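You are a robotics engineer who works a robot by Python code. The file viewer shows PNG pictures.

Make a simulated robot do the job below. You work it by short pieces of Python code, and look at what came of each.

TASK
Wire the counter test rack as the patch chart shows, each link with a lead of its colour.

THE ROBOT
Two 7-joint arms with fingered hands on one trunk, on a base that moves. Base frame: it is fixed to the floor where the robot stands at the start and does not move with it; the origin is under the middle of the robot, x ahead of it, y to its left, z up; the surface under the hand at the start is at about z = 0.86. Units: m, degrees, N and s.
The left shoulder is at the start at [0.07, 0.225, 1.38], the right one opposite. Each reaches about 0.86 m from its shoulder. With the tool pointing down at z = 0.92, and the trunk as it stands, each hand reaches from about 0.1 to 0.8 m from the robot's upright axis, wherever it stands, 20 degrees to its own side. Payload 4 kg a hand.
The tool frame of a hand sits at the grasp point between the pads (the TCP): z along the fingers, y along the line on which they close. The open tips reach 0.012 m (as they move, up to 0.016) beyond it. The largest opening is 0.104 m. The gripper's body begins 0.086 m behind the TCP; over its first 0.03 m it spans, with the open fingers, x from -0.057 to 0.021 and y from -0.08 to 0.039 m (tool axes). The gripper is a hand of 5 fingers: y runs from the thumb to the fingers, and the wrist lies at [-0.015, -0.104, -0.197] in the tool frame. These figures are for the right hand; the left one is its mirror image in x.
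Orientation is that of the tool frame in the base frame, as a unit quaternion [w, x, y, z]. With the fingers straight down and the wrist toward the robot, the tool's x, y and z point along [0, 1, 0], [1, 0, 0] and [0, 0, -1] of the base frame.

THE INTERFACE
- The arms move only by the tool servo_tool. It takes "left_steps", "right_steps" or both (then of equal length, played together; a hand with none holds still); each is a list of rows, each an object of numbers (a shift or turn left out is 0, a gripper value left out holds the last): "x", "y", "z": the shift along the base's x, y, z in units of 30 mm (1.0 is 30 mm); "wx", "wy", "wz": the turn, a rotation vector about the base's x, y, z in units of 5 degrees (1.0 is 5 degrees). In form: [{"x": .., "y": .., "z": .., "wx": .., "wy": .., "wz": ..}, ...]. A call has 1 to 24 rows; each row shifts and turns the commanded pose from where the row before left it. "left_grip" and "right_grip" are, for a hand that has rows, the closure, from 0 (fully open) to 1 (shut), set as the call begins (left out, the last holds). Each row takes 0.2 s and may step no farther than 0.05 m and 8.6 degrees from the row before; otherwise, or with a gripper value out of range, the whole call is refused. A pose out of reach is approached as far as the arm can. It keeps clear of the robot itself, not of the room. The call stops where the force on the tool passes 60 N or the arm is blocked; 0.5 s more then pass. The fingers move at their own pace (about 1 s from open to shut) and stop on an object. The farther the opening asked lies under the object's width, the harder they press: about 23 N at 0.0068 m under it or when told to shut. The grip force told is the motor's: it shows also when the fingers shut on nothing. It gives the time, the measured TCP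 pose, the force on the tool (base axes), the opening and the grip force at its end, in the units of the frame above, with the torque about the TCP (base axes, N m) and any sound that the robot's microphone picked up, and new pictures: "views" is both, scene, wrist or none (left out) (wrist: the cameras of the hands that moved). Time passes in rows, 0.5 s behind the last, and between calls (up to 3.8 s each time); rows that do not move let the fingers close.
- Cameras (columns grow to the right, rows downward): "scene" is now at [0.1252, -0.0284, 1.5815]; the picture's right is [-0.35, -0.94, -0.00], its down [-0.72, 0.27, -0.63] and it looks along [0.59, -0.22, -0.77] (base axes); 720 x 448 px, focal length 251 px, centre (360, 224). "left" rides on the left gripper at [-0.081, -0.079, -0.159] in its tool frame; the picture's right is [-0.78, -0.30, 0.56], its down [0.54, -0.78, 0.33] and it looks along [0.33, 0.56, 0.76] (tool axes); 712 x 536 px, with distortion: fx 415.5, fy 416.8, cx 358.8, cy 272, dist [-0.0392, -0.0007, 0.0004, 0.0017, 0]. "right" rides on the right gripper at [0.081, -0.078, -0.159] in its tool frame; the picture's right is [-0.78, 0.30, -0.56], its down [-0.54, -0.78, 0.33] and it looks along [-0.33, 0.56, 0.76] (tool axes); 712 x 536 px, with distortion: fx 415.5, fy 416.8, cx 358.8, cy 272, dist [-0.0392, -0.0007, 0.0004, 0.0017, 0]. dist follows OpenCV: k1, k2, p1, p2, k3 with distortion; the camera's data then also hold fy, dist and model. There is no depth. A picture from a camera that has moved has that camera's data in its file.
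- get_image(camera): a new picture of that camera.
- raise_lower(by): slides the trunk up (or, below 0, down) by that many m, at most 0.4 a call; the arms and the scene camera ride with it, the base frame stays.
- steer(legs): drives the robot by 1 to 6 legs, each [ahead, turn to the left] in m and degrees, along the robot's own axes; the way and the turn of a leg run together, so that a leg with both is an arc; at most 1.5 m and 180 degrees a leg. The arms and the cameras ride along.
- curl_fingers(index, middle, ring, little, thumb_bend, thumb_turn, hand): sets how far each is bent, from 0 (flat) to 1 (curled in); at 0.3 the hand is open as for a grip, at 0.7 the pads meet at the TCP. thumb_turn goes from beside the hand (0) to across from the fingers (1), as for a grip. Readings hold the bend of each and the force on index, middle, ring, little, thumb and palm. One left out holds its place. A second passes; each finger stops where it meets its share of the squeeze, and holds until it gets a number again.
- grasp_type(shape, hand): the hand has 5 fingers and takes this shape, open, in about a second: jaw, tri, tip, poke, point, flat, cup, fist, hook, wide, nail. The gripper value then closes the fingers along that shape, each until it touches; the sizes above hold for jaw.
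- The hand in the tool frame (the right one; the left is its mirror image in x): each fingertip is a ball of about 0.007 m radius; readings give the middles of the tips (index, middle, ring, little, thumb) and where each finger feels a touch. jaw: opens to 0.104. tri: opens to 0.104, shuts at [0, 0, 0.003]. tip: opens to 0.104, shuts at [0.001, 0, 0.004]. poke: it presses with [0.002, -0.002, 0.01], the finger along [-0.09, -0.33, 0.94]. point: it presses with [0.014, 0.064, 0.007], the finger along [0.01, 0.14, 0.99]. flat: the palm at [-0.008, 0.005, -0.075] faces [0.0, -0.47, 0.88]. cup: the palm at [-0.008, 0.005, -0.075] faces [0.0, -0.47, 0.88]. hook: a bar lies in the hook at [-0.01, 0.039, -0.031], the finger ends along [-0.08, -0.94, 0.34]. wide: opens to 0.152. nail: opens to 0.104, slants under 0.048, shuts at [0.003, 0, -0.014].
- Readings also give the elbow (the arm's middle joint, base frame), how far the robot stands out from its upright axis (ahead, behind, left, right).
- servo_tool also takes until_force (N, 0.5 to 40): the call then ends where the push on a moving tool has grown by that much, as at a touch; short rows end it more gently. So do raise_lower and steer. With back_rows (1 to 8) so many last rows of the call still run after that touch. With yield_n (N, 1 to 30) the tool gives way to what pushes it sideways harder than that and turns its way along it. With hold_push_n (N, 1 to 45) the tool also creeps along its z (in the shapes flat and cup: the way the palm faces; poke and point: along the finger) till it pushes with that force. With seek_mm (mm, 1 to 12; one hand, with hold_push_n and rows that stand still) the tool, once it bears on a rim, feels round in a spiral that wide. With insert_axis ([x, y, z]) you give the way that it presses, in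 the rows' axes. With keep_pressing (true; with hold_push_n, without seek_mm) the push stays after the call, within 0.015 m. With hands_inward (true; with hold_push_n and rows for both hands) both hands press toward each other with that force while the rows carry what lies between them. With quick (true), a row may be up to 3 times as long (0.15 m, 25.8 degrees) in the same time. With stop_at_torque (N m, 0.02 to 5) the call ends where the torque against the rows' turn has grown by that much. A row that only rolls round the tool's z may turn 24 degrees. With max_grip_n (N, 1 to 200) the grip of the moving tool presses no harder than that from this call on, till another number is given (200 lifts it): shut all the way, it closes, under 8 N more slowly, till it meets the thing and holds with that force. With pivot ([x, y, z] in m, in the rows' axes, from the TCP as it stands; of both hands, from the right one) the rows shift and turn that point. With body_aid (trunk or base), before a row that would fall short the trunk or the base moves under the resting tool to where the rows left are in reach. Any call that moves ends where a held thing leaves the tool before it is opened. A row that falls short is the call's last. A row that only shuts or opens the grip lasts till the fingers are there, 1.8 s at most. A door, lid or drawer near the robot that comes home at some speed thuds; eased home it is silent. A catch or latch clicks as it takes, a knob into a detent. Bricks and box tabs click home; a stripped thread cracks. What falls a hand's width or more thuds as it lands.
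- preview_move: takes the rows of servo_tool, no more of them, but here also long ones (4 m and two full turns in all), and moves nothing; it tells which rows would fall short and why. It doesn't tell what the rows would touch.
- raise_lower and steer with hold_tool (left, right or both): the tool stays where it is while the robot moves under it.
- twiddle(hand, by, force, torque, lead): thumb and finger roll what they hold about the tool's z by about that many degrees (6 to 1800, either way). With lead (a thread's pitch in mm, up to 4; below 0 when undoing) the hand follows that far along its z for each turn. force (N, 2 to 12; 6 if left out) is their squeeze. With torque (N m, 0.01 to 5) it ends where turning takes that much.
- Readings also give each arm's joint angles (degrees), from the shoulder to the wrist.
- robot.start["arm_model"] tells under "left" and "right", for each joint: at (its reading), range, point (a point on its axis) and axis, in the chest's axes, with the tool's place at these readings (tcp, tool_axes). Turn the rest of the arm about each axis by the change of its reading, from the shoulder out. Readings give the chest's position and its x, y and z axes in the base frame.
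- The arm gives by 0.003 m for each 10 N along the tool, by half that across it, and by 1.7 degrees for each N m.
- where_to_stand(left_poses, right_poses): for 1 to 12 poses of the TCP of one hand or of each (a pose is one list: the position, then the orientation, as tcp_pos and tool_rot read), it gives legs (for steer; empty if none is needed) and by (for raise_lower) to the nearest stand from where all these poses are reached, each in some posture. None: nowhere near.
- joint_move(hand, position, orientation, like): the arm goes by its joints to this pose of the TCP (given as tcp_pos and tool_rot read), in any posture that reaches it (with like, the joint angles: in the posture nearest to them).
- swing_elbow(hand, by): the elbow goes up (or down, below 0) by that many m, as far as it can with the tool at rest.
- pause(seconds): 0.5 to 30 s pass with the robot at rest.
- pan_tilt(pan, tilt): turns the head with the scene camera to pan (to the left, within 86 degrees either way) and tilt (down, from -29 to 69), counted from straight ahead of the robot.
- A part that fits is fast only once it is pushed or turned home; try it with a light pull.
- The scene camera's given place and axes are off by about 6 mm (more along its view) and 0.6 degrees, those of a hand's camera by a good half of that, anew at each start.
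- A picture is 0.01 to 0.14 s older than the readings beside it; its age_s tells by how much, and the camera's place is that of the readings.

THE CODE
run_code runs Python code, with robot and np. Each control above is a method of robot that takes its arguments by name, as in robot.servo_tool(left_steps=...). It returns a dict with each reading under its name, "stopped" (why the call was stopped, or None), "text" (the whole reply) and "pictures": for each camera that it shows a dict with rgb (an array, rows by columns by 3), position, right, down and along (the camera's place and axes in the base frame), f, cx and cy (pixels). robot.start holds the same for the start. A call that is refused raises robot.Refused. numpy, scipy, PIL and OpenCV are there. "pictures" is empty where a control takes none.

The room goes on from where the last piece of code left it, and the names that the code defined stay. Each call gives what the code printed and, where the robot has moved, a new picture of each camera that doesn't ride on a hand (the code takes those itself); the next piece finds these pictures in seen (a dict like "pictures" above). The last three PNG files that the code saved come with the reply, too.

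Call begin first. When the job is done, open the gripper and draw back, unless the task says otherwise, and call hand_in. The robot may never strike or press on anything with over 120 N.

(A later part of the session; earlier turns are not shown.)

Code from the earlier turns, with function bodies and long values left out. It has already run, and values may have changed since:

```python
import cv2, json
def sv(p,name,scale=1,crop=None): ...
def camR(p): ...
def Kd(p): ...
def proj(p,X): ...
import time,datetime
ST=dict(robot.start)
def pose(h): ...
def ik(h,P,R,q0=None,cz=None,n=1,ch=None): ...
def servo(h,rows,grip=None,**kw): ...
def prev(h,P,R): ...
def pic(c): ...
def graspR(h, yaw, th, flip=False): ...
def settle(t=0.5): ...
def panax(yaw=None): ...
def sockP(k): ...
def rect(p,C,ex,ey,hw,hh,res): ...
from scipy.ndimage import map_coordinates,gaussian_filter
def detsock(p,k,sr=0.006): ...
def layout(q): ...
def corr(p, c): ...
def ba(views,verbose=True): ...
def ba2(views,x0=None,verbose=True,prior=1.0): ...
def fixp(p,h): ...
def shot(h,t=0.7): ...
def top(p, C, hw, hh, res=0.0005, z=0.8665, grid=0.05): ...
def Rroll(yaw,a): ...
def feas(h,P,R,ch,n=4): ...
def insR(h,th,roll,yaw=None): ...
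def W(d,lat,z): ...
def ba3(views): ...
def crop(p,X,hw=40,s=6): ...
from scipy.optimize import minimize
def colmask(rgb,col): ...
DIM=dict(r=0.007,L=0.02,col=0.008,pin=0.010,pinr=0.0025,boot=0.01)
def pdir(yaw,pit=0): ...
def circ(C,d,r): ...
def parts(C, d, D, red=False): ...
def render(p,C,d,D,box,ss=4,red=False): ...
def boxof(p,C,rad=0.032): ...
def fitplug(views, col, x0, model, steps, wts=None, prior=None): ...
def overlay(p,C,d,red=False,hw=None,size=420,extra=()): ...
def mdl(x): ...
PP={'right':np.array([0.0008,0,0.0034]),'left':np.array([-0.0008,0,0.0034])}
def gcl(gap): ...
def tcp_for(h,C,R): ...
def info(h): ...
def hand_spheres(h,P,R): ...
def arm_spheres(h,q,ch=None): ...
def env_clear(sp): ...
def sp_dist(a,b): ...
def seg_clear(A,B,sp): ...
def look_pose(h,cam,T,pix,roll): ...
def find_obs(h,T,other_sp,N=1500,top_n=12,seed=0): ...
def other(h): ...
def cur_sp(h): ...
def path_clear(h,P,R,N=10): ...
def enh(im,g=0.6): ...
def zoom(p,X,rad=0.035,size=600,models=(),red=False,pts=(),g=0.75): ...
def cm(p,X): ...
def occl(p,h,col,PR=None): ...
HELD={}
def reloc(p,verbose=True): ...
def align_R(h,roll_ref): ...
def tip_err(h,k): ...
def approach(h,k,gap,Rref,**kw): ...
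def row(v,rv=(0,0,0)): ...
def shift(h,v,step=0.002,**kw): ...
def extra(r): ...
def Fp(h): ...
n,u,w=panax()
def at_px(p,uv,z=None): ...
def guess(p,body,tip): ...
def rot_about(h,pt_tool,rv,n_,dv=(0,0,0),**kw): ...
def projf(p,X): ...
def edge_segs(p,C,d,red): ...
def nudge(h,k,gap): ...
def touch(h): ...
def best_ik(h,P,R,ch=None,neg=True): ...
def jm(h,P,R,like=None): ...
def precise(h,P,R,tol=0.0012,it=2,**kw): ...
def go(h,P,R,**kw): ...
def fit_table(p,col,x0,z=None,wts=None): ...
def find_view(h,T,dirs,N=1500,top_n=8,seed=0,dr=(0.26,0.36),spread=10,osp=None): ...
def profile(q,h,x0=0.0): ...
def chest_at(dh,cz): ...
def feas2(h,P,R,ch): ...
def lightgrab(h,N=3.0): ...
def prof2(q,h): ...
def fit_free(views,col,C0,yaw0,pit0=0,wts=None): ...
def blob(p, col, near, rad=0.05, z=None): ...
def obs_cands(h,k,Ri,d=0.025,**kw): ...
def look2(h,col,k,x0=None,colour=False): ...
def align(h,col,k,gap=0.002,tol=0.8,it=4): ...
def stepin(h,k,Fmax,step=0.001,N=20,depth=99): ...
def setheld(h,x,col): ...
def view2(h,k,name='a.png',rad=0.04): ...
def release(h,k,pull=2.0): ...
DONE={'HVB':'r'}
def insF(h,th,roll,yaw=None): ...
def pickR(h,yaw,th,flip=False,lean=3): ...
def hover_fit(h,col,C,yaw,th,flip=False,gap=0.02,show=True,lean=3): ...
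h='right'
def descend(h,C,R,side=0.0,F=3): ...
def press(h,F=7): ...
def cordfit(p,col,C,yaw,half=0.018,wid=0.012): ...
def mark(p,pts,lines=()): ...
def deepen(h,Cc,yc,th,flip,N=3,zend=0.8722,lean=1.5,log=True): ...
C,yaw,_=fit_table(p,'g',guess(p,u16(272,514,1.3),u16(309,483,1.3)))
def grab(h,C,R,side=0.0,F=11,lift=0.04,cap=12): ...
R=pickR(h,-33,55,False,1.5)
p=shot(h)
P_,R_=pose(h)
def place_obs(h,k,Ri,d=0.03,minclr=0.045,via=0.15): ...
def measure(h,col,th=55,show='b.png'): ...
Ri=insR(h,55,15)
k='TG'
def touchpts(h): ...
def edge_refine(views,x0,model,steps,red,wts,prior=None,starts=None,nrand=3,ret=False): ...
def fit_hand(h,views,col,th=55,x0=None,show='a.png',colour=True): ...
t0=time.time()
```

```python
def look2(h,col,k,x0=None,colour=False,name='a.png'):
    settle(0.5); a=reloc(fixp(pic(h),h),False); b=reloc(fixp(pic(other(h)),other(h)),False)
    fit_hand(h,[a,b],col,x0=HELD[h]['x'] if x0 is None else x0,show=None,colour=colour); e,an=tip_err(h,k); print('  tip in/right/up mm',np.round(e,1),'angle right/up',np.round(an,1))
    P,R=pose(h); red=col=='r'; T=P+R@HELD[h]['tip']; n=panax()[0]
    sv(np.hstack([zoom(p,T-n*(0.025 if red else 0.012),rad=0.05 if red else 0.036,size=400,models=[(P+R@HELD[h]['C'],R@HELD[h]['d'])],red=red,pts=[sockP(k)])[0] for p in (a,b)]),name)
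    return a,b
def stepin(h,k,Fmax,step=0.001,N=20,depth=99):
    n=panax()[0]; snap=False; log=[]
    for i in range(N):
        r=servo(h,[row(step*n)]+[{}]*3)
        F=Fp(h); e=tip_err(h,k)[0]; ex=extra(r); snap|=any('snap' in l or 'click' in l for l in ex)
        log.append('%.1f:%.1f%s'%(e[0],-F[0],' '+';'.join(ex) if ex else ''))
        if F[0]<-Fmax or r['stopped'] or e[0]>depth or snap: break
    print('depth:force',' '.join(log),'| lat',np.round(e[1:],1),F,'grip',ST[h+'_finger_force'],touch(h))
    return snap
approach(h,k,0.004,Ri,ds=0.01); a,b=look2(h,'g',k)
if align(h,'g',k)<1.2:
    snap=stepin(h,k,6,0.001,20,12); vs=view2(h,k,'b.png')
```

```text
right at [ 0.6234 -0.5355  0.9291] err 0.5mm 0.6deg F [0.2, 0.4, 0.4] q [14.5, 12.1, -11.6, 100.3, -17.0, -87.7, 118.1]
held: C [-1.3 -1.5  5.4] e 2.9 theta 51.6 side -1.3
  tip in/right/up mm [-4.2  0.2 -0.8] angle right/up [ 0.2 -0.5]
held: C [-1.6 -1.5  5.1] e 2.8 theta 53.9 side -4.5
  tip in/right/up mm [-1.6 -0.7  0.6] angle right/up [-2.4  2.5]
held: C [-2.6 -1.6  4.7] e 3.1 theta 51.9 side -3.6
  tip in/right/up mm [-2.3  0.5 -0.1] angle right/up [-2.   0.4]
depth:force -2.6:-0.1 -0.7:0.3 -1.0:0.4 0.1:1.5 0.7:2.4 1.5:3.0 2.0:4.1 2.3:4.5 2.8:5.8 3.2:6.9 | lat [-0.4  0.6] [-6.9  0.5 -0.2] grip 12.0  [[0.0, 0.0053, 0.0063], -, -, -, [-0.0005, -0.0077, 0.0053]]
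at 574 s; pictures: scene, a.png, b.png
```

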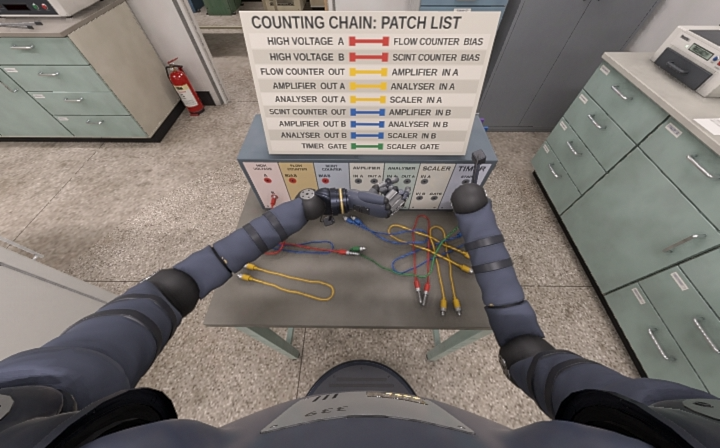

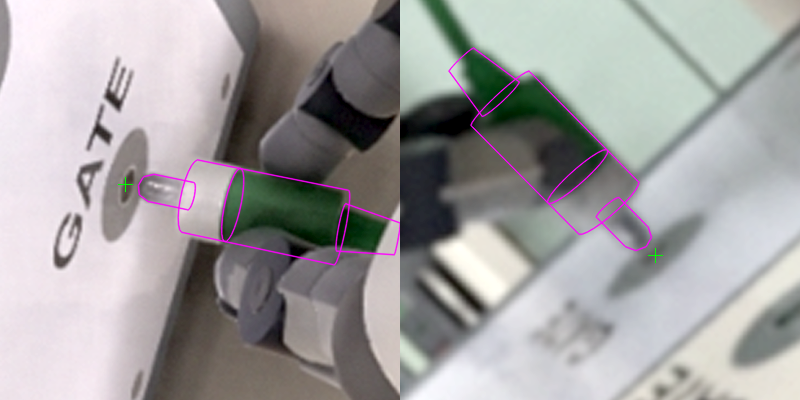

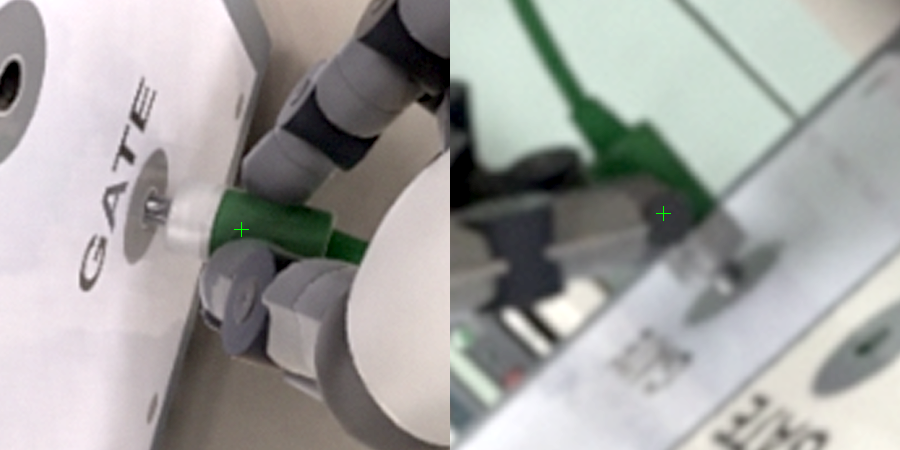

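```python
def unload(h,target=-1.0):
    n=panax()[0]
    for i in range(8):
        f=Fp(h)[0]
        if f>target-0.7: break
        servo(h,[row(-n*min(0.003,max(0.0008,(target-f)/2500)))]+[{}]*3)
    print('unloaded',Fp(h),np.round(tip_err(h,k)[0],1))
unload(h)
servo(h,[{}]*4,grip=gcl(0.018)); info(h)
vs=view2(h,k,'a.png')
```

```text
unloaded [-1.5 -0.3 -0. ] [ 2.1 -1.5  0.1]
right P [ 0.6309 -0.5363  0.9295] gap 0.0147 grip 0.0 F [-0.13, 0.12, -0.14] T [0.0, 0.01, 0.0] ff [0.0, 0.0, 0.0, 0.0, 0.0, 0.0] tips [0.0019, 0.016, 0.0053] [-0.0002, -0.0168, 0.0021] []
at 579 s; pictures: scene, a.png
```

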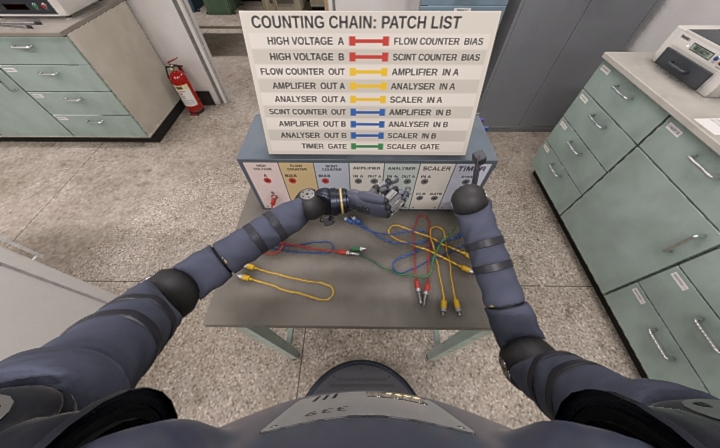

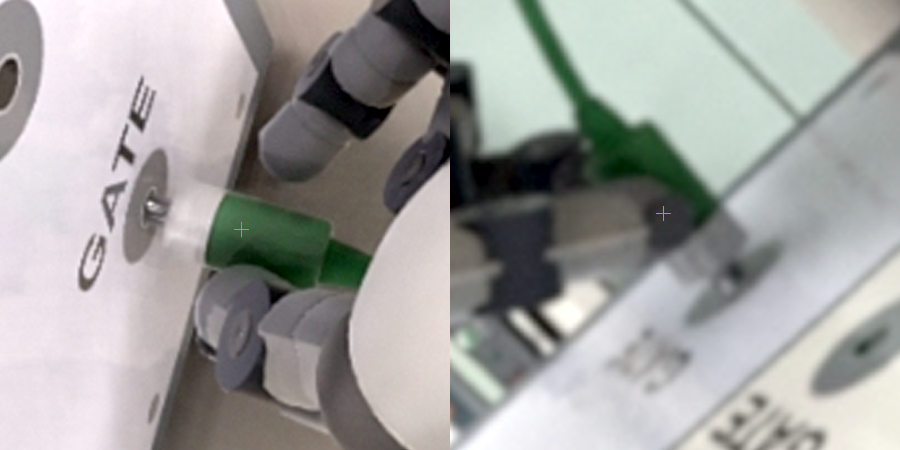

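```python
def regrip(h,k,dC,drop=0.0008):
    n,u,w=panax(); P,R=pose(h)
    P1=sockP(k)-dC*n-drop*w-R@(PP[h]+[0,-0.0008,0])
    for i in range(3):
        e=P1-pose(h)[0]
        if np.linalg.norm(e)<0.001: break
        shift(h,e*(1.0 if i==0 else 0.8),0.002); settle(0.5)
    e=pose(h)[0]-P1; print('regrip off',np.round([e@n*1e3,e@u*1e3,e@w*1e3],1))
    servo(h,[{}]*4,grip=1.0,max_grip_n=7); servo(h,[{}]*4,grip=1.0,max_grip_n=200); print('regripped',Fp(h),ST[h+'_finger_force'],touch(h))
    P,R=pose(h); d=R.T@n; HELD[h]['tip']=R.T@(sockP(k)+(( 0.048 if HELD[h]['col']=='r' else 0.028)-dC)*n-P)
regrip(h,k,0.025)
snap=stepin(h,k,19,0.0012,20,14); print(snap); vs=view2(h,k,'b.png')
```

```text
regrip off [-0.2  0.6 -0.7]
regripped [0.1 0.5 0.2] 22.6  [[0.0017, 0.006, 0.0051], -, -, -, [0.0004, -0.0091, 0.0046]]
depth:force 3.3:1.8 3.3:4.0 3.6:5.4 3.4:6.7 3.6:8.8 4.4:11.2 4.8:13.2 5.3:14.9 5.7:16.5 5.9:17.5 8.0:17.7 9.0:18.1 8.4:18.3 11.2:19.5 | lat [3.6 1. ] [-19.5   0.6   2.4] grip 23.3  [[0.0003, 0.0067, 0.0052], -, -, -, [-0.0062, -0.007, 0.0019]]
False
at 597 s; pictures: scene, b.png
```

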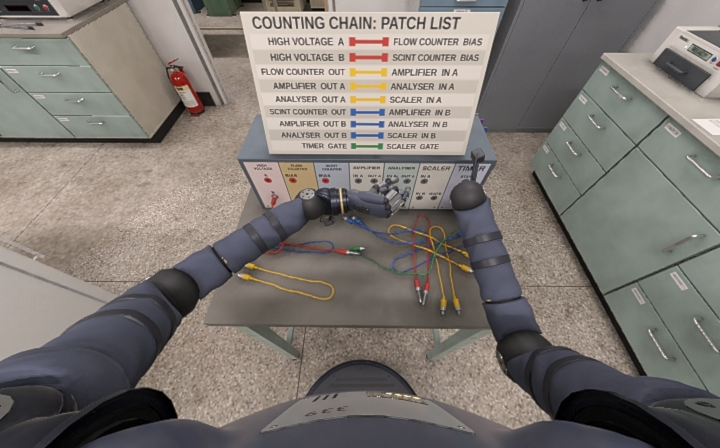

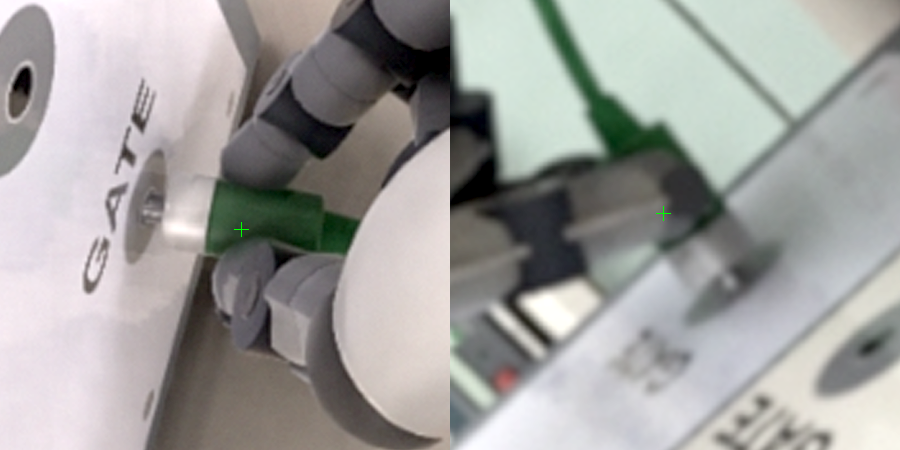

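```python
unload(h); servo(h,[{}]*4,grip=gcl(0.02))
P_,R_=pose(h); shift(h,-R_[:,2]*0.02,0.005)
def seated(h,k,col,dep0=None,name='a.png',views=None,rad=0.032):
    n,u,w=panax(); settle(0.5); vs=views or [reloc(fixp(pic(c),c),False) for c in (h,other(h))]; L=0.030 if col=='r' else 0.010
    def model(x):
        d=n+u*np.radians(x[1])+w*np.radians(x[2]); d/=np.linalg.norm(d); return sockP(k)+u*x[3]+w*x[4]-d*(0.018+x[0]),d,DIM
    wts=[]
    for p in vs:
        w_=occl(p,h,col); C,d,_=model([0.002,0,0,0,0]); m=np.zeros(w_.shape,np.uint8)
        cv2.fillConvexPoly(m,cv2.convexHull(np.round(proj(p,np.vstack([circ(sockP(k)+0.001*n,n,0.0045),circ(sockP(k)+L*n,n,0.0045)]))).astype(np.int32)),1); wts.append(w_*(1-m))
    st=[1e-3,3,3,5e-4,5e-4]
    x,c=fitplug(vs,col,[0.002,0,0,0,0],model,st,wts=wts,prior=lambda x:np.array([x[3]/0.0002,x[4]/0.0002]))
    x=edge_refine(vs,x,model,st,False,wts,prior=lambda x:0.5*(x[3]**2+x[4]**2)/0.0005**2,nrand=2)
    C,d,_=model(x); print(k,'gap %.1f mm, points right %.1f up %.1f'%(x[0]*1000,x[1],x[2]))
    if name: sv(np.hstack([zoom(p,sockP(k)-0.015*n,rad=rad,size=400,models=[(C,d)])[0] for p in vs]),name)
    return x,C,d
x,Cs,ds_=seated(h,k,'g')
```

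```text
unloaded [-0.3  1.9  2.4] [7.1 1.6 1.8]
TG gap 4.0 mm, points right -2.0 up 4.2
at 605 s; pictures: scene, a.png
```

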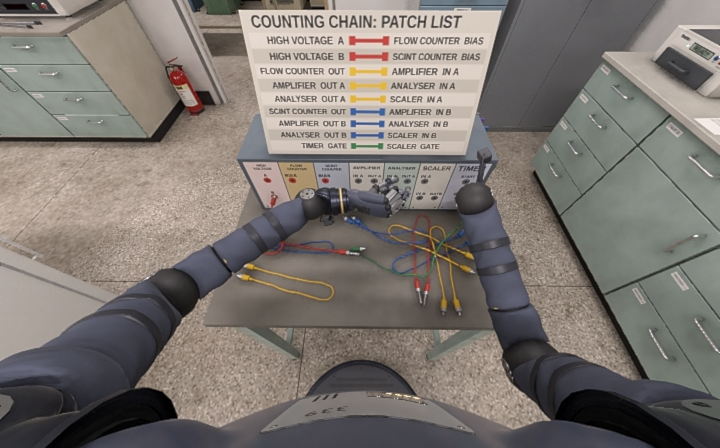

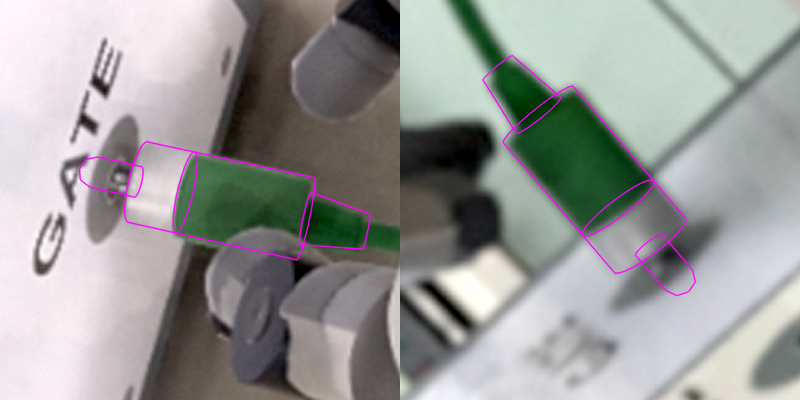

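```python
def boot_pose(h,Cs,ds_,th=30,roll=15,s=0.017,flip=False):
    R=(insF if flip else insR)(h,th,roll); return Cs-ds_*s-R@(PP[h]+[0,-0.0005,0]),R
Pb,Rb=boot_pose(h,Cs,ds_)
Pq=Pb+0.02*w-0.012*n
print(path_clear(h,Pq,Rb),prev(h,Pb+0.008*n,Rb)[:21])
go(h,Pq+0.008*w,Rb,grip=gcl(0.015),ds=0.01,da=4)
precise(h,Pb+0.008*w-0.003*n,Rb,ds=0.005); precise(h,Pb,Rb,ds=0.003,tol=0.001); settle(); info(h)
vs=view2(h,k,'a.png')
servo(h,[{}]*5,grip=1.0,max_grip_n=7); settle(); info(h); vs=view2(h,k,'b.png')
```

```text
(np.float64(0.016), np.float64(0.077)) every row is in reach
right at [ 0.6039 -0.5349  0.9511] err 2.2mm 0.3deg F [0.9, -0.6, 0.0] q [1.8, 12.2, -12.7, 108.5, -31.8, -70.3, 137.2]
right P [ 0.6162 -0.5349  0.9223] gap 0.0116 grip 0.0 F [0.1, 0.49, 0.43] T [0.02, 0.01, 0.02] ff [0.0, 0.0, 0.0, 0.0, 0.0, 0.0] tips [0.0013, 0.0144, 0.0045] [0.0007, -0.0151, 0.0026] []
right P [ 0.6162 -0.5346  0.9224] gap 0.001 grip 6.8 F [0.38, 0.49, 0.11] T [0.0, -0.01, -0.01] ff [6.3, 0.1, 0.0, 0.0, 6.5, 0.0] tips [0.0008, 0.0067, 0.0045] [0.0004, -0.0099, 0.0029] ['right_touch: [[0.0018, 0.0015, 0.004], -, -, -, [0.0026, -0.0049, 0.0027]]']
at 616 s; pictures: scene, a.png, b.png
```

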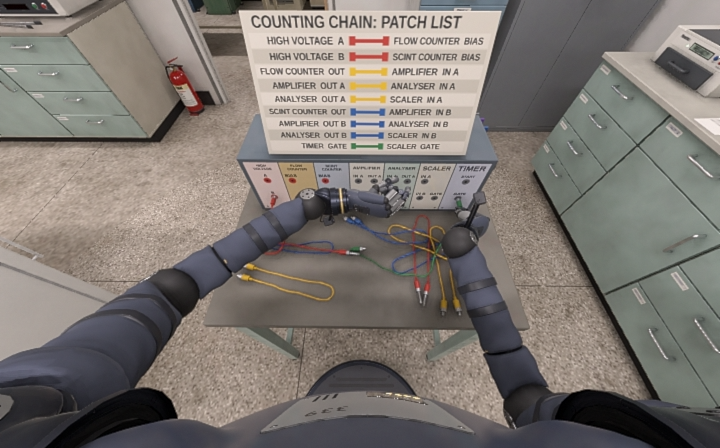

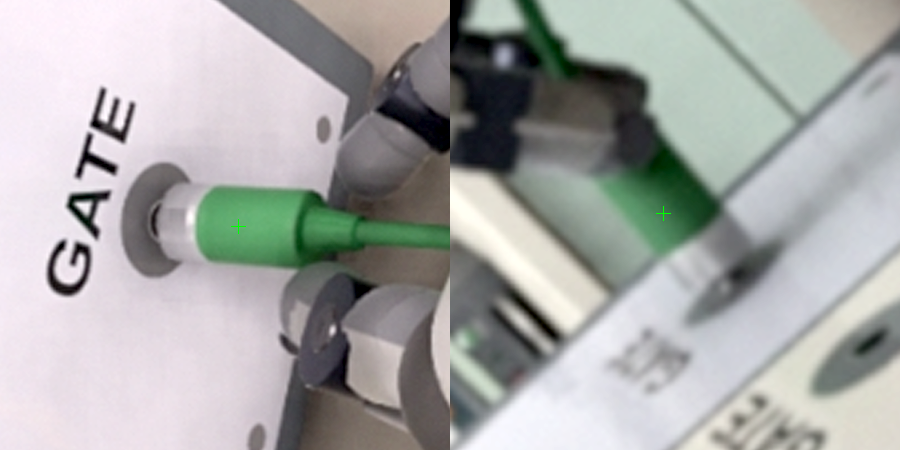

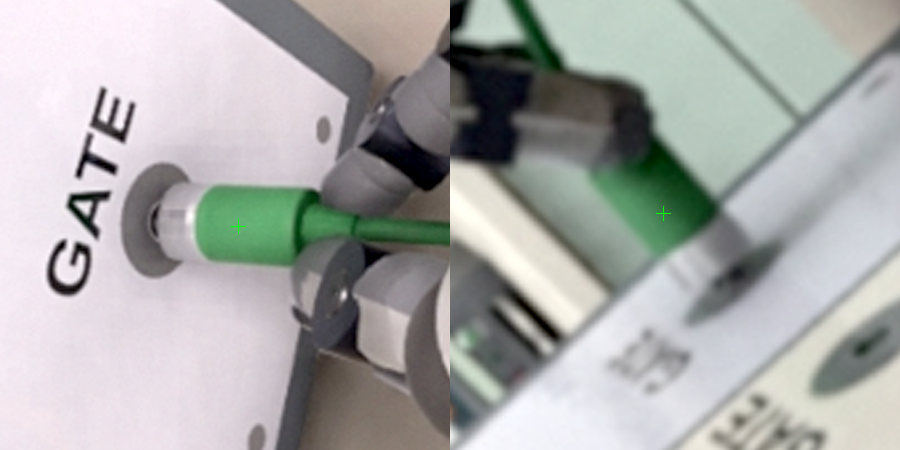

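```python
def pushhome(h,k,Fmax=30,N=30,step=0.0015,after=0):
    n,u,w=panax(); snap=False; log=[]; P0=pose(h)[0]; lat=np.zeros(3)
    for i in range(N):
        r=servo(h,[row(step*n+lat)]+[{}]*3)
        F=Fp(h); e=(pose(h)[0]-P0)*1000; ex=extra(r); snap|=any('snap' in l or 'click' in l for l in ex)
        lat=(np.clip(F[1]/3,-1,1)*u*(abs(F[1])>1)+np.clip(F[2]/3,-1,1)*w*(abs(F[2])>1))*0.0006
        log.append('%.1f:%.1f(%.1f,%.1f)%s'%(e@n,-F[0],F[1],F[2],' '+';'.join(ex) if ex else ''))
        if F[0]<-Fmax or r['stopped'] or snap or touchpts(h) is None: break
    print('travel:force',' '.join(log),'| grip',ST[h+'_finger_force'],touch(h))
    return snap
servo(h,[{}]*3,grip=1.0,max_grip_n=200); shift(h,0.002*w,0.001); settle(); print(Fp(h))
snap=pushhome(h,k); vs=view2(h,k,'b.png')
```

```text
[-0.8  1.1 -2.7]
travel:force 0.6:1.8(2.4,-3.2) | grip 23.4 None
at 622 s; pictures: scene, b.png
```

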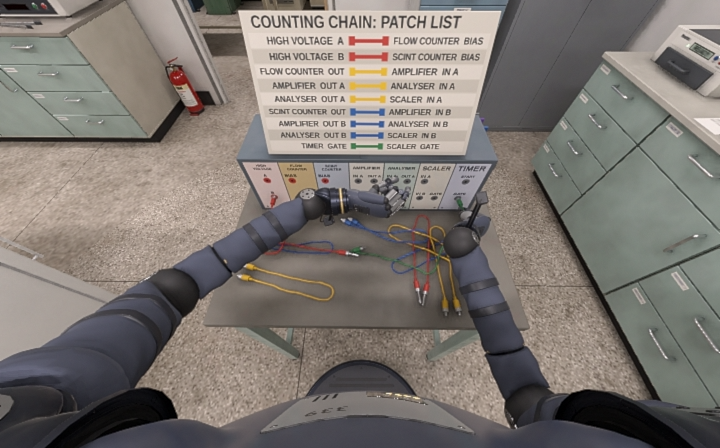

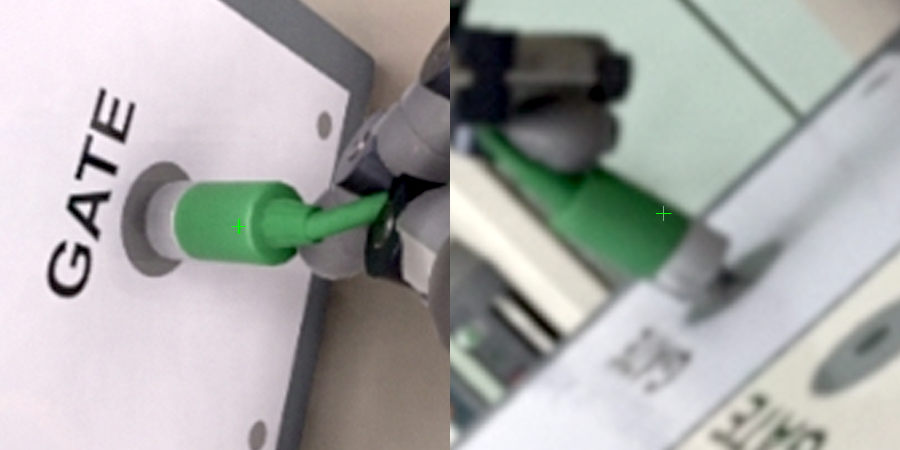

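```python
servo(h,[{}]*5,grip=gcl(0.018)); settle(); info(h)
shift(h,0.015*w-0.008*n,0.005)
x,Cs,ds_=seated(h,k,'g')
```

```text
right P [ 0.6168 -0.5353  0.9236] gap 0.0182 grip 0.0 F [0.0, 0.09, -0.15] T [0.0, 0.0, 0.01] ff [0.0, 0.0, 0.0, 0.1, 0.0, 0.1] tips [-0.0001, 0.0158, 0.0042] [-0.0002, -0.0169, 0.0025] []
TG gap 6.1 mm, points right -1.3 up -3.6
at 627 s; pictures: scene, a.png
```

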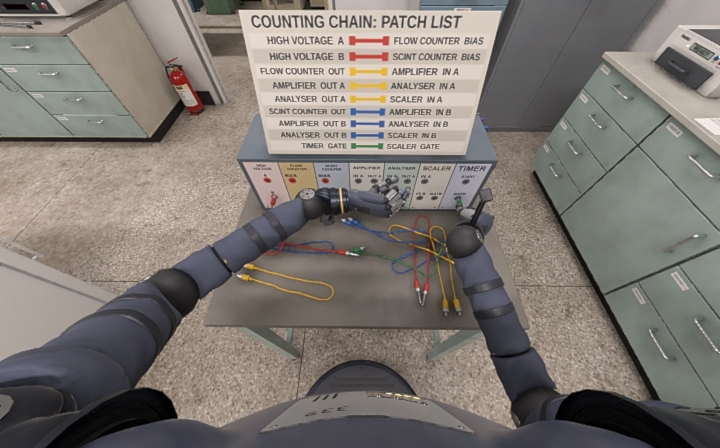

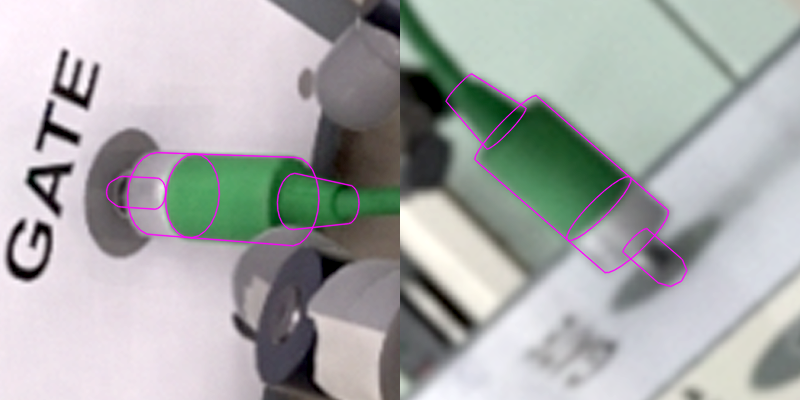

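```python
Pb,Rb=boot_pose(h,Cs,ds_,s=0.0165)
servo(h,[{}]*2,grip=gcl(0.015))
precise(h,Pb+0.006*w-0.003*n,Rb,ds=0.005); precise(h,Pb,Rb,ds=0.003,tol=0.001)
servo(h,[{}]*5,grip=1.0,max_grip_n=7); settle(); info(h)
e=sockP(k)-(pose(h)[0]+Rb@(PP[h]+[0,-0.0005,0])); shift(h,(e@w)*w+(e@u)*u,0.001); settle(); print(Fp(h))
vs=view2(h,k,'a.png')
snap=pushhome(h,k,28); vs=view2(h,k,'b.png')
```

```text
right P [ 0.6134 -0.534   0.9293] gap 0.0 grip 7.0 F [-1.03, -0.42, -0.05] T [0.04, 0.01, -0.02] ff [7.9, 0.1, 0.1, 0.1, 7.2, 0.1] tips [0.0018, 0.0074, 0.0052] [0.0002, -0.0078, 0.004] ['right_touch: [[-0.0002, 0.0039, 0.0056], -, -, -, [0.0002, -0.0028, 0.0051]]']
[-0.2  0.5  0.1]
travel:force 0.4:2.0(0.8,-0.1) 1.3:4.0(1.0,0.1) 1.5:6.1(0.8,0.0) 1.8:8.1(0.6,-0.1) 3.6:10.1(1.2,-0.3) 4.3:13.2(1.4,-0.3) 4.8:14.8(1.5,0.1) 5.1:16.2(1.4,-0.3) 5.3:18.2(1.6,-0.1) 5.6:19.9(2.0,-0.0) 5.0:21.8(2.2,-0.2) 5.4:23.7(1.8,0.1) 5.9:26.9(2.6,0.1) 6.3:28.0(2.0,0.2) 7.5:30.3(2.3,-0.2) | grip 4.3  [[0.0002, 0.0071, 0.0072], -, -, -, [-0.0046, -0.0039, 0.0058]]
at 653 s; pictures: scene, a.png, b.png
```

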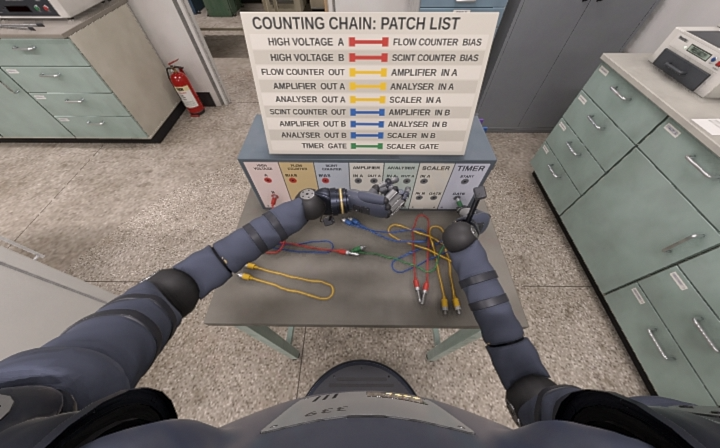

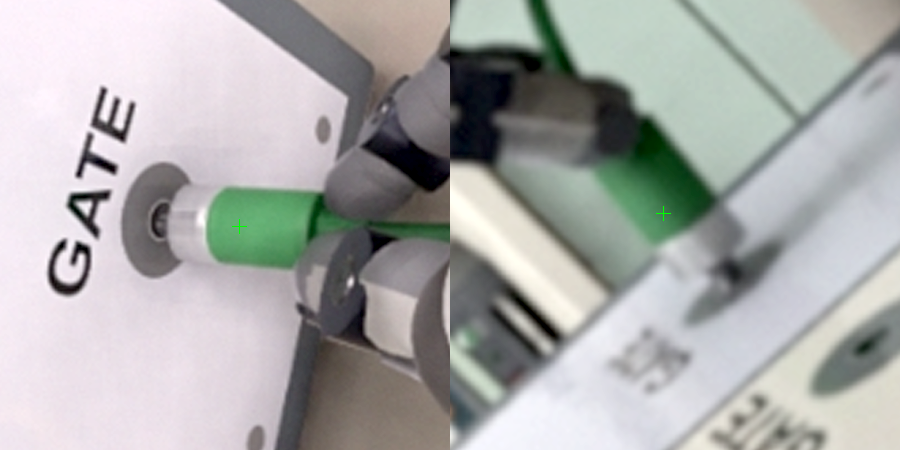

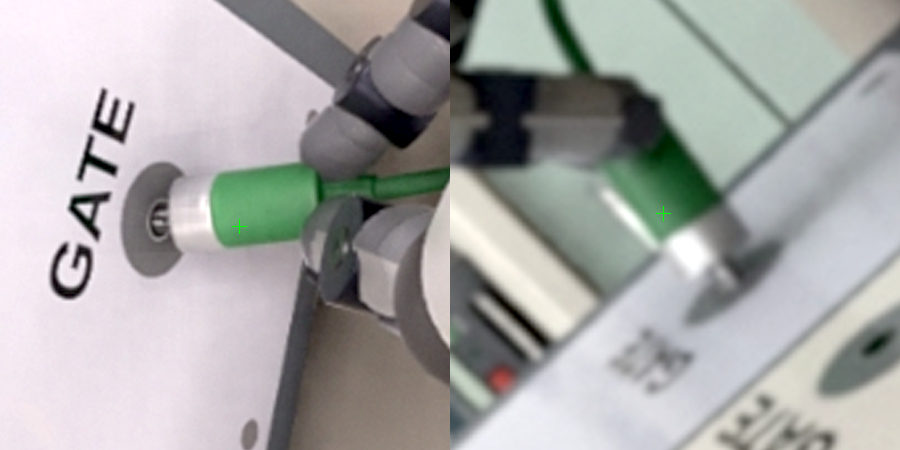

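```python
def lat_err(h,k,pt=None):
    n,u,w=panax(); P,R=pose(h); e=P+R@(PP[h]+[0,-0.0005,0] if pt is None else pt)-sockP(k); return np.array([e@n,e@u,e@w])*1000
print(lat_err(h,k))
for i in range(14):
    F=Fp(h); e=lat_err(h,k)
    if F[0]>-2.5 and np.hypot(e[1],e[2])<0.8: break
    servo(h,[row(-n*min(0.003,max(0,(-1.5-F[0])/2000))-(e[1]*u+e[2]*w)*0.0005*(F[0]>-12))]+[{}]*3)
print(Fp(h),lat_err(h,k),touch(h),ST[h+'_finger_force'])
vs=view2(h,k,'a.png')
```

```text
[-33.3059   6.8965  -0.6646]
[-1.5  2.5  0.9] [-38.5739   0.0379  -0.5247]  [[0.0007, 0.0061, 0.0067], -, -, -, [-0.0028, -0.0009, 0.0049]] 6.9
at 661 s; pictures: scene, a.png
```

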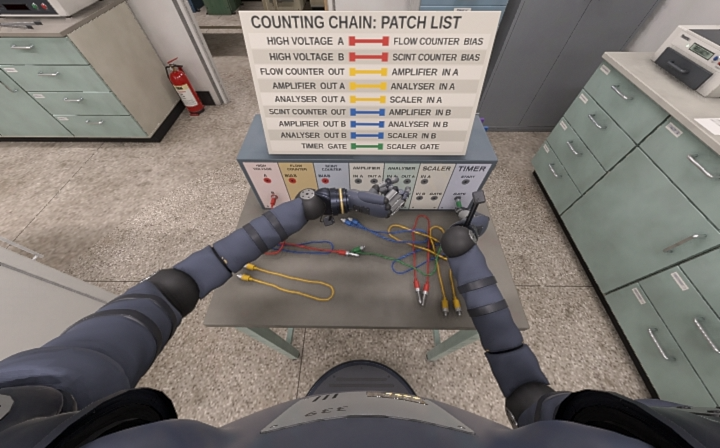

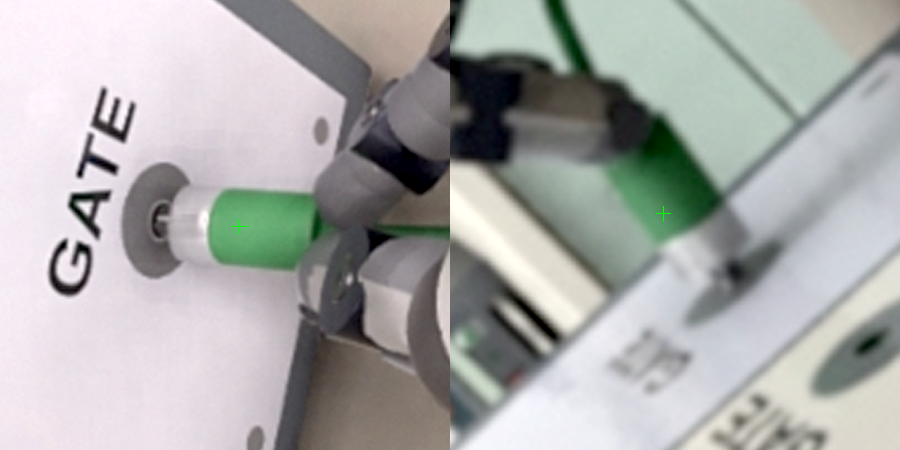

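```python
def sockfit(h,k,col,x0=None,vs=None):
    n,u,w=panax(); vs=vs or [reloc(fixp(pic(c),c),False) for c in (h,other(h))]; L=0.030 if col=='r' else 0.010
    def model(x):
        d=n+u*np.radians(x[1])+w*np.radians(x[2]); d/=np.linalg.norm(d); return sockP(k)+0.002*n+u*x[3]+w*x[4]-d*(0.020+x[0]),d,DIM
    wts=[]
    for p in vs:
        w_=occl(p,h,col); m=np.zeros(w_.shape,np.uint8)
        cv2.fillConvexPoly(m,cv2.convexHull(np.round(proj(p,np.vstack([circ(sockP(k)+0.001*n,n,0.0045),circ(sockP(k)+0.03*n,n,0.0045)]))).astype(np.int32)),1); wts.append(w_*(1-m))
    st=[1e-3,3,3,5e-4,5e-4]; x0=np.array([0.003,0,0,0,0] if x0 is None else x0,float)
    xc,c=fitplug(vs,col,x0,model,st,wts=wts,prior=lambda x:np.array([x[3]/0.0001,x[4]/0.0001]))
    x=edge_refine(vs,xc,model,st,False,wts,prior=lambda x:0.5*(x[3]**2+x[4]**2)/0.0004**2,starts=[x0],nrand=1)
    C,d,_=model(x); im=np.hstack([zoom(p,sockP(k)-0.015*n,rad=0.028,size=300,models=[(C,d)])[0] for p in vs])
    return x,C,d,im
xs=[0.006,0,5,0,0]; ims=[]; t0=time.time()
for i in range(3):
    xs,Cs,ds_,im=sockfit(h,k,'g',xs); ims.append(im); print('gap %.1f right %.1f up %.1f'%(xs[0]*1e3,xs[1],xs[2]),Fp(h),np.round(lat_err(h,k),1))
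    if np.hypot(xs[1],xs[2])<1.2: break
    servo(h,[row(0.036*(u*np.radians(xs[1])+w*np.radians(xs[2])))]+[{}]*4)
sv(np.vstack(ims),'a.png'); print(time.time()-t0)
```

```text
gap 5.8 right -1.6 up 7.8 [-1.2  2.1  0.4] [-38.6  -0.1  -0.6]
gap 5.9 right 1.0 up 3.2 [-3.3  1.2  0. ] [-39.   -2.6   2.3]
gap 5.8 right -0.5 up -1.1 [-2.6  1.1 -0.4] [-39.   -2.1   4.8]
21.773740530014038
at 663 s; pictures: scene, a.png
```

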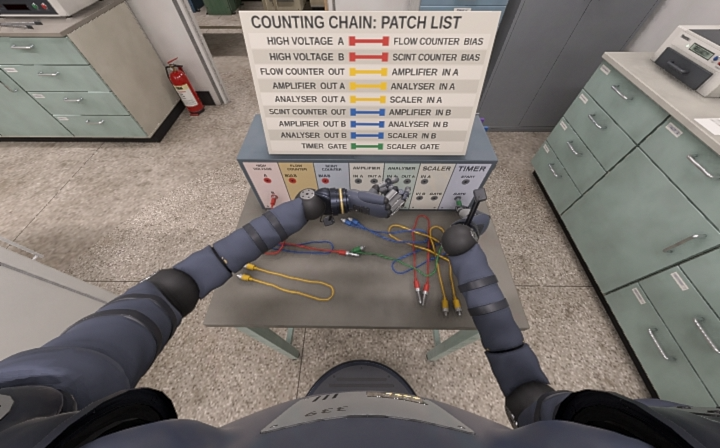

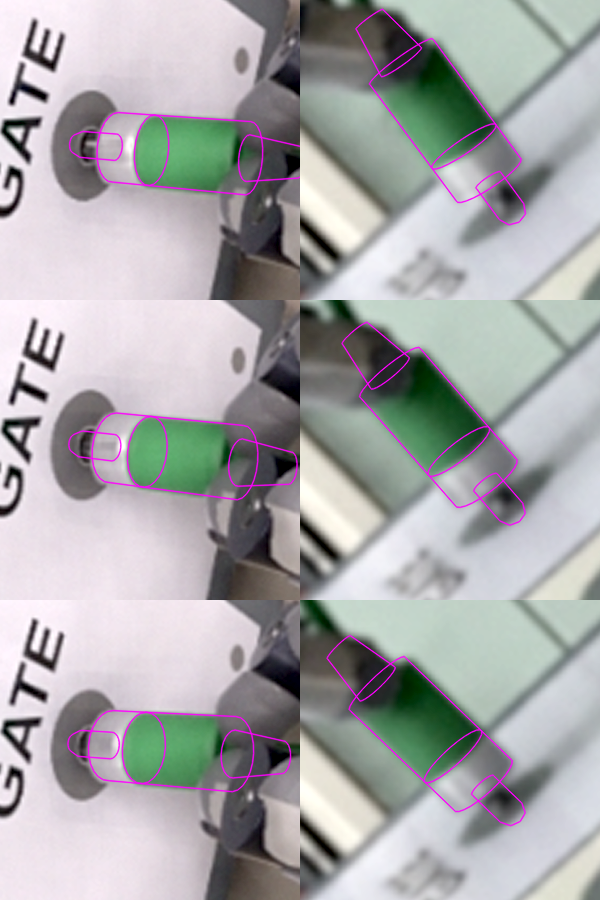

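```python
servo(h,[{}]*4,grip=gcl(0.015)); settle()
xs,Cs,ds_,im=sockfit(h,k,'g',xs); print(xs)
Pb,Rb=boot_pose(h,Cs,ds_,s=0.017); precise(h,Pb,Rb,ds=0.003,tol=0.0009,it=3)
servo(h,[{}]*5,grip=1.0,max_grip_n=7); settle(); info(h)
def vpush(h,k,col,xs,Fmax=22,N=12,lever=0.036,step=0.002):
    n,u,w=panax(); ims=[]; snap=False
    for i in range(N):
        xs,Cs,ds_,im=sockfit(h,k,col,xs); ims.append(im); F=Fp(h)
        print('gap %.1f right %.1f up %.1f'%(xs[0]*1e3,xs[1],xs[2]),F,np.round(lat_err(h,k),1),ST[h+'_finger_force'])
        if snap or F[0]<-Fmax or touchpts(h) is None: break
        tilt=np.hypot(xs[1],xs[2]); adv=step if tilt<2.5 else 0.0
        r=servo(h,[row(0.8*lever*(u*np.radians(xs[1])+w*np.radians(xs[2]))+adv*n)]+[{}]*4); ex=extra(r)
        if ex: print(ex)
        snap|=any('snap' in l or 'click' in l for l in ex)
    sv(np.vstack([ims[0],ims[len(ims)//2],ims[-1]]),'a.png'); return snap,xs
snap,xs=vpush(h,k,'g',xs,N=14)
```

```text
[ 0.0058  0.8248 -1.5041  0.0002  0.    ]
right P [ 0.6136 -0.5323  0.9266] gap 0.0 grip 7.1 F [-0.94, -0.58, 0.25] T [0.01, 0.02, -0.05] ff [7.3, 0.0, 0.0, 0.0, 6.5, 0.1] tips [0.0011, 0.0062, 0.0048] [0.0004, -0.0113, 0.0026] ['right_touch: [[0.0019, 0.0021, 0.0049], -, -, -, [0.0, -0.0051, 0.0042]]']
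gap 6.0 right 2.2 up -1.6 [-0.9  0.7  0.2] [-41.   -0.1   0.8] 7.1
gap 6.0 right 0.6 up -1.6 [-0.5  0.2  0.1] [-41.1   2.4   0.3] 6.6
gap 5.9 right -0.7 up -0.2 [-3.7  0.4  0. ] [-40.3   1.5   0.1] 7.0
gap 5.8 right -0.6 up 0.2 [-5.4  0.3  0.2] [-39.7   1.1   0. ] 6.9
gap 5.5 right -0.1 up 1.0 [-8.4  0.9 -0.1] [-38.5   1.7  -0.4] 7.1
gap 5.1 right 0.3 up 0.2 [-9.4  0.7 -0. ] [-37.8   0.5  -0.1] 7.1
gap 4.7 right 0.0 up -0.7 [-11.2   1.    0.2] [-37.2   0.8   1.4] 7.7
['heard: snap']
gap 1.8 right 0.3 up -0.7 [-9.1  1.3 -0.1] [-33.5   0.9   1.5] 6.8
at 678 s; pictures: scene, a.png
```

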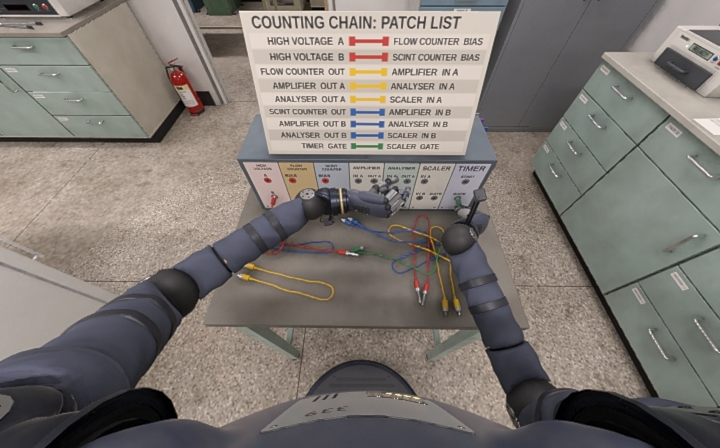

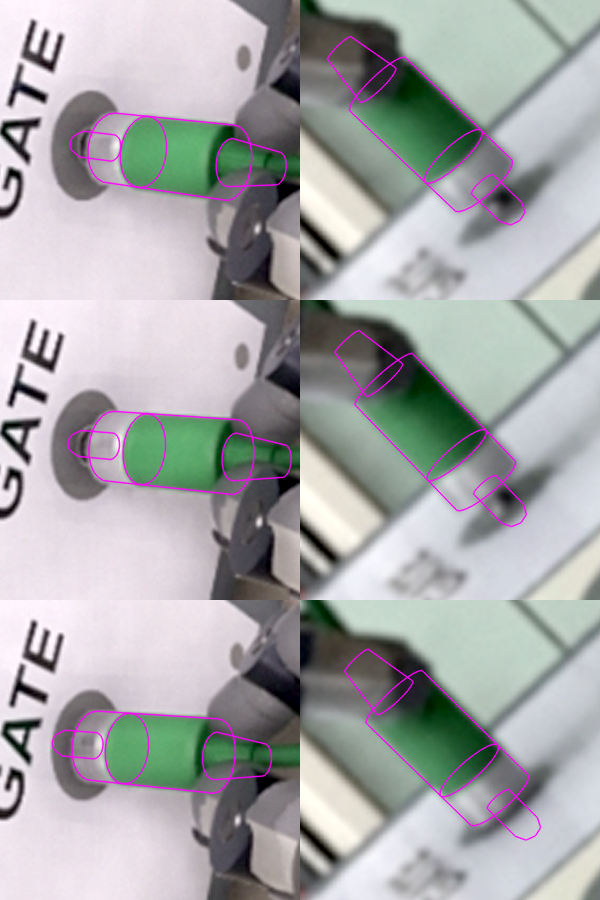

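```python
snap,xs=vpush(h,k,'g',xs,Fmax=15,N=6,step=0.0015)
unload(h); servo(h,[{}]*4,grip=gcl(0.02))
shift(h,0.025*w-0.012*n,0.006); shift(h,0.01*w-0.03*n,0.012); settle()
xs,Cs,ds_,im=sockfit(h,k,'g',xs); print(xs); sv(im,'a.png',1.5); DONE['TG']='g'
```

```text
gap 1.8 right 0.2 up -0.7 [-9.1  1.3 -0.1] [-33.5   0.9   1.5] 6.8
gap 0.9 right 0.3 up -0.1 [-10.3   1.3  -0. ] [-33.2   1.1  -0.4] 6.9
gap 0.9 right -0.4 up 0.1 [-13.4   0.5   0.3] [-32.7   1.5  -0.5] 7.1
gap 0.9 right -0.3 up -0.0 [-14.1   1.1   0.3] [-32.6   1.5  -0.5] 6.6
gap 0.9 right -0.8 up 0.1 [-17.7   0.8   0.5] [-31.4   1.9  -0.4] 6.8
unloaded [-0.7 -0.1 -0.1] [-7.8  2.5 12.4]
[0.0008 0.1826 0.0586 0.0001 0.0001]
at 693 s; pictures: scene, a.png
```

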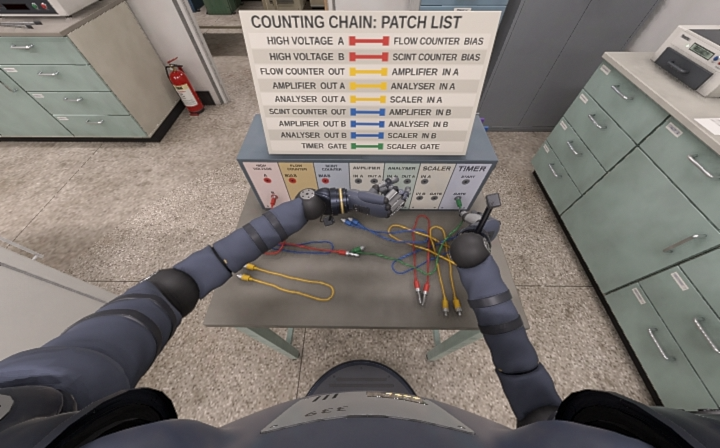

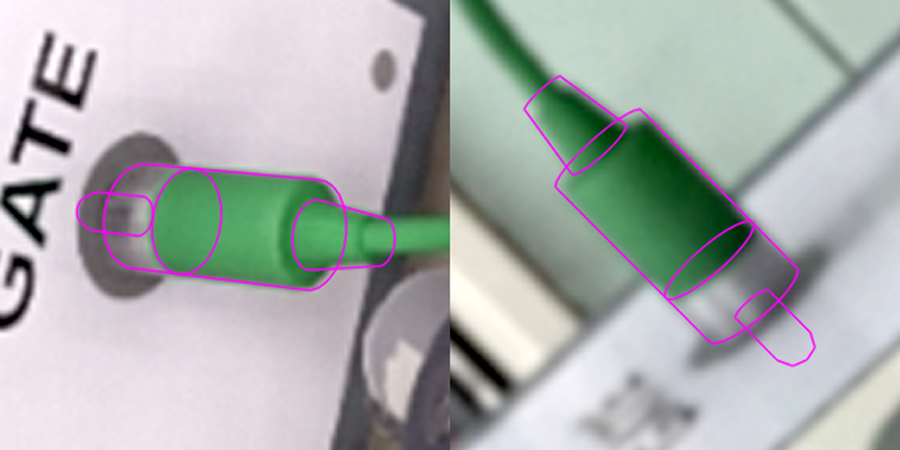

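```python
def unload(h,target=-1.0):
    n=panax()[0]
    for i in range(10):
        f=Fp(h)[0]
        if f>target-0.7: break
        servo(h,[row(-n*min(0.004,max(0.0008,(target-f)/2000)))]+[{}]*3)
def vpush(h,k,col,xs,Fmax=17,N=16,lever=0.024,step=0.0018):
    n,u,w=panax(); snap=False; log=[]
    for i in range(N):
        xs,Cs,ds_,im=sockfit(h,k,col,xs); F=Fp(h)
        log.append('%.1f(%.1f,%.1f)%.1fN'%(xs[0]*1e3,xs[1],xs[2],-F[0]))
        if F[0]<-Fmax or touchpts(h) is None or (snap and xs[0]<0.0013 and F[0]<-11): break
        tilt=np.hypot(xs[1],xs[2]); adv=step if (tilt<2.5 or snap) else (0.0005 if tilt<4 else 0)
        v=0.8*lever*(u*np.radians(xs[1])+w*np.radians(xs[2]))
        if np.linalg.norm(v)>0.003: v*=0.003/np.linalg.norm(v)
        r=servo(h,[row(v+adv*n)]+[{}]*4); ex=extra(r)
        if ex: log.append(';'.join(ex))
        snap|=any('snap' in l for l in ex)
        if r['stopped']: break
    print('push:',' '.join(log)); sv(im,'b.png'); return snap,xs
def start_pin(h,k,Fmax=6.0,N=16,step=0.0012):
    n,u,w=panax(); log=[]; e0=tip_err(h,k)[0]; lat=np.zeros(3); snap=False
    for i in range(N):
        r=servo(h,[row(step*n+lat)]+[{}]*3); F=Fp(h); e=tip_err(h,k)[0]; ex=extra(r); snap|=any('snap' in l for l in ex)
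        lat=-0.0004*(e[1]*u+e[2]*w)
        log.append('%.1f:%.1f%s'%(e[0],-F[0],';'.join(ex)))
        if F[0]<-Fmax or r['stopped'] or snap or touchpts(h) is None: break
    print('start:',' '.join(log),np.round(e[1:],1),touch(h)); return touchpts(h) is not None
def regrip(h,k,col,xs,back=0.002):
    n,u,w=panax(); unload(h); servo(h,[{}]*4,grip=gcl(0.018)); settle()
    xs,Cs,ds_,im=sockfit(h,k,col,xs); print('free: gap %.1f right %.1f up %.1f'%(xs[0]*1e3,xs[1],xs[2])); sv(im,'b.png')
    if np.hypot(xs[1],xs[2])>14: raise RuntimeError('plug hangs')
    P,R=pose(h); P1=Cs-back*ds_-R@(PP[h]+[0,-0.001,0])
    for i in range(4):
        e=P1-pose(h)[0]
        if np.linalg.norm(e)<0.0009: break
        shift(h,e*(1.0 if i==0 else 0.8),0.002); settle(0.5)
    servo(h,[{}]*4,grip=1.0,max_grip_n=7); servo(h,[{}]*4,grip=1.0,max_grip_n=200); print('regripped',Fp(h),ST[h+'_finger_force'],touch(h))
    return xs
def letgo(h,k,col,xs):
    n,u,w=panax(); unload(h); servo(h,[{}]*4,grip=gcl(0.021))
    P,R=pose(h); shift(h,-R[:,2]*0.03,0.006); shift(h,-0.025*n+[0,0,0.01],0.012); settle()
    xs,Cs,ds_,im=sockfit(h,k,col,xs); print(k,'final gap %.1f right %.1f up %.1f'%(xs[0]*1e3,xs[1],xs[2])); sv(im,'b.png'); return xs
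def insert(h,k,col,Ri):
    approach(h,k,0.004,Ri,ds=0.01,quiet=True); look2(h,col,k)
    if align(h,col,k)>1.3: raise RuntimeError('not aligned')
    if not start_pin(h,k,6.0,30 if col=='r' else 16,0.0018 if col=='r' else 0.0012): raise RuntimeError('lost')
    xs,Cs,ds_,im=sockfit(h,k,col,[0.011 if col=='r' else 0.005,0,0,0,0]); sv(im,'b.png'); print('held: gap %.1f right %.1f up %.1f'%(xs[0]*1e3,xs[1],xs[2]))
    if xs[0]>(0.02 if col=='r' else 0.0066): raise RuntimeError('pin not in')
    xs=regrip(h,k,col,xs); snap,xs=vpush(h,k,col,xs,N=20 if col=='r' else 16)
    if not snap: raise RuntimeError('no snap')
    xs=letgo(h,k,col,xs); DONE[k]=col
def retire(o,d=0.2):
    n,u,w=panax(); s=-1 if o=='left' else 1; P,R=pose(o); go(o,P+s*d*u-0.04*n+[0,0,0.05],R,quiet=True)
retire('left')
go('right',W(0.18,0.03,1.04),graspR('right',75,75)); p=shot('right'); sv(p,'a.png',1.4)
```

```text
right at [ 0.5035 -0.3376  1.0387] err 1.9mm 0.6deg F [-1.0, 0.6, -0.4] q [26.4, 33.1, -39.1, 135.0, 21.0, -97.6, 67.0]
at 700 s; pictures: scene, a.png
```

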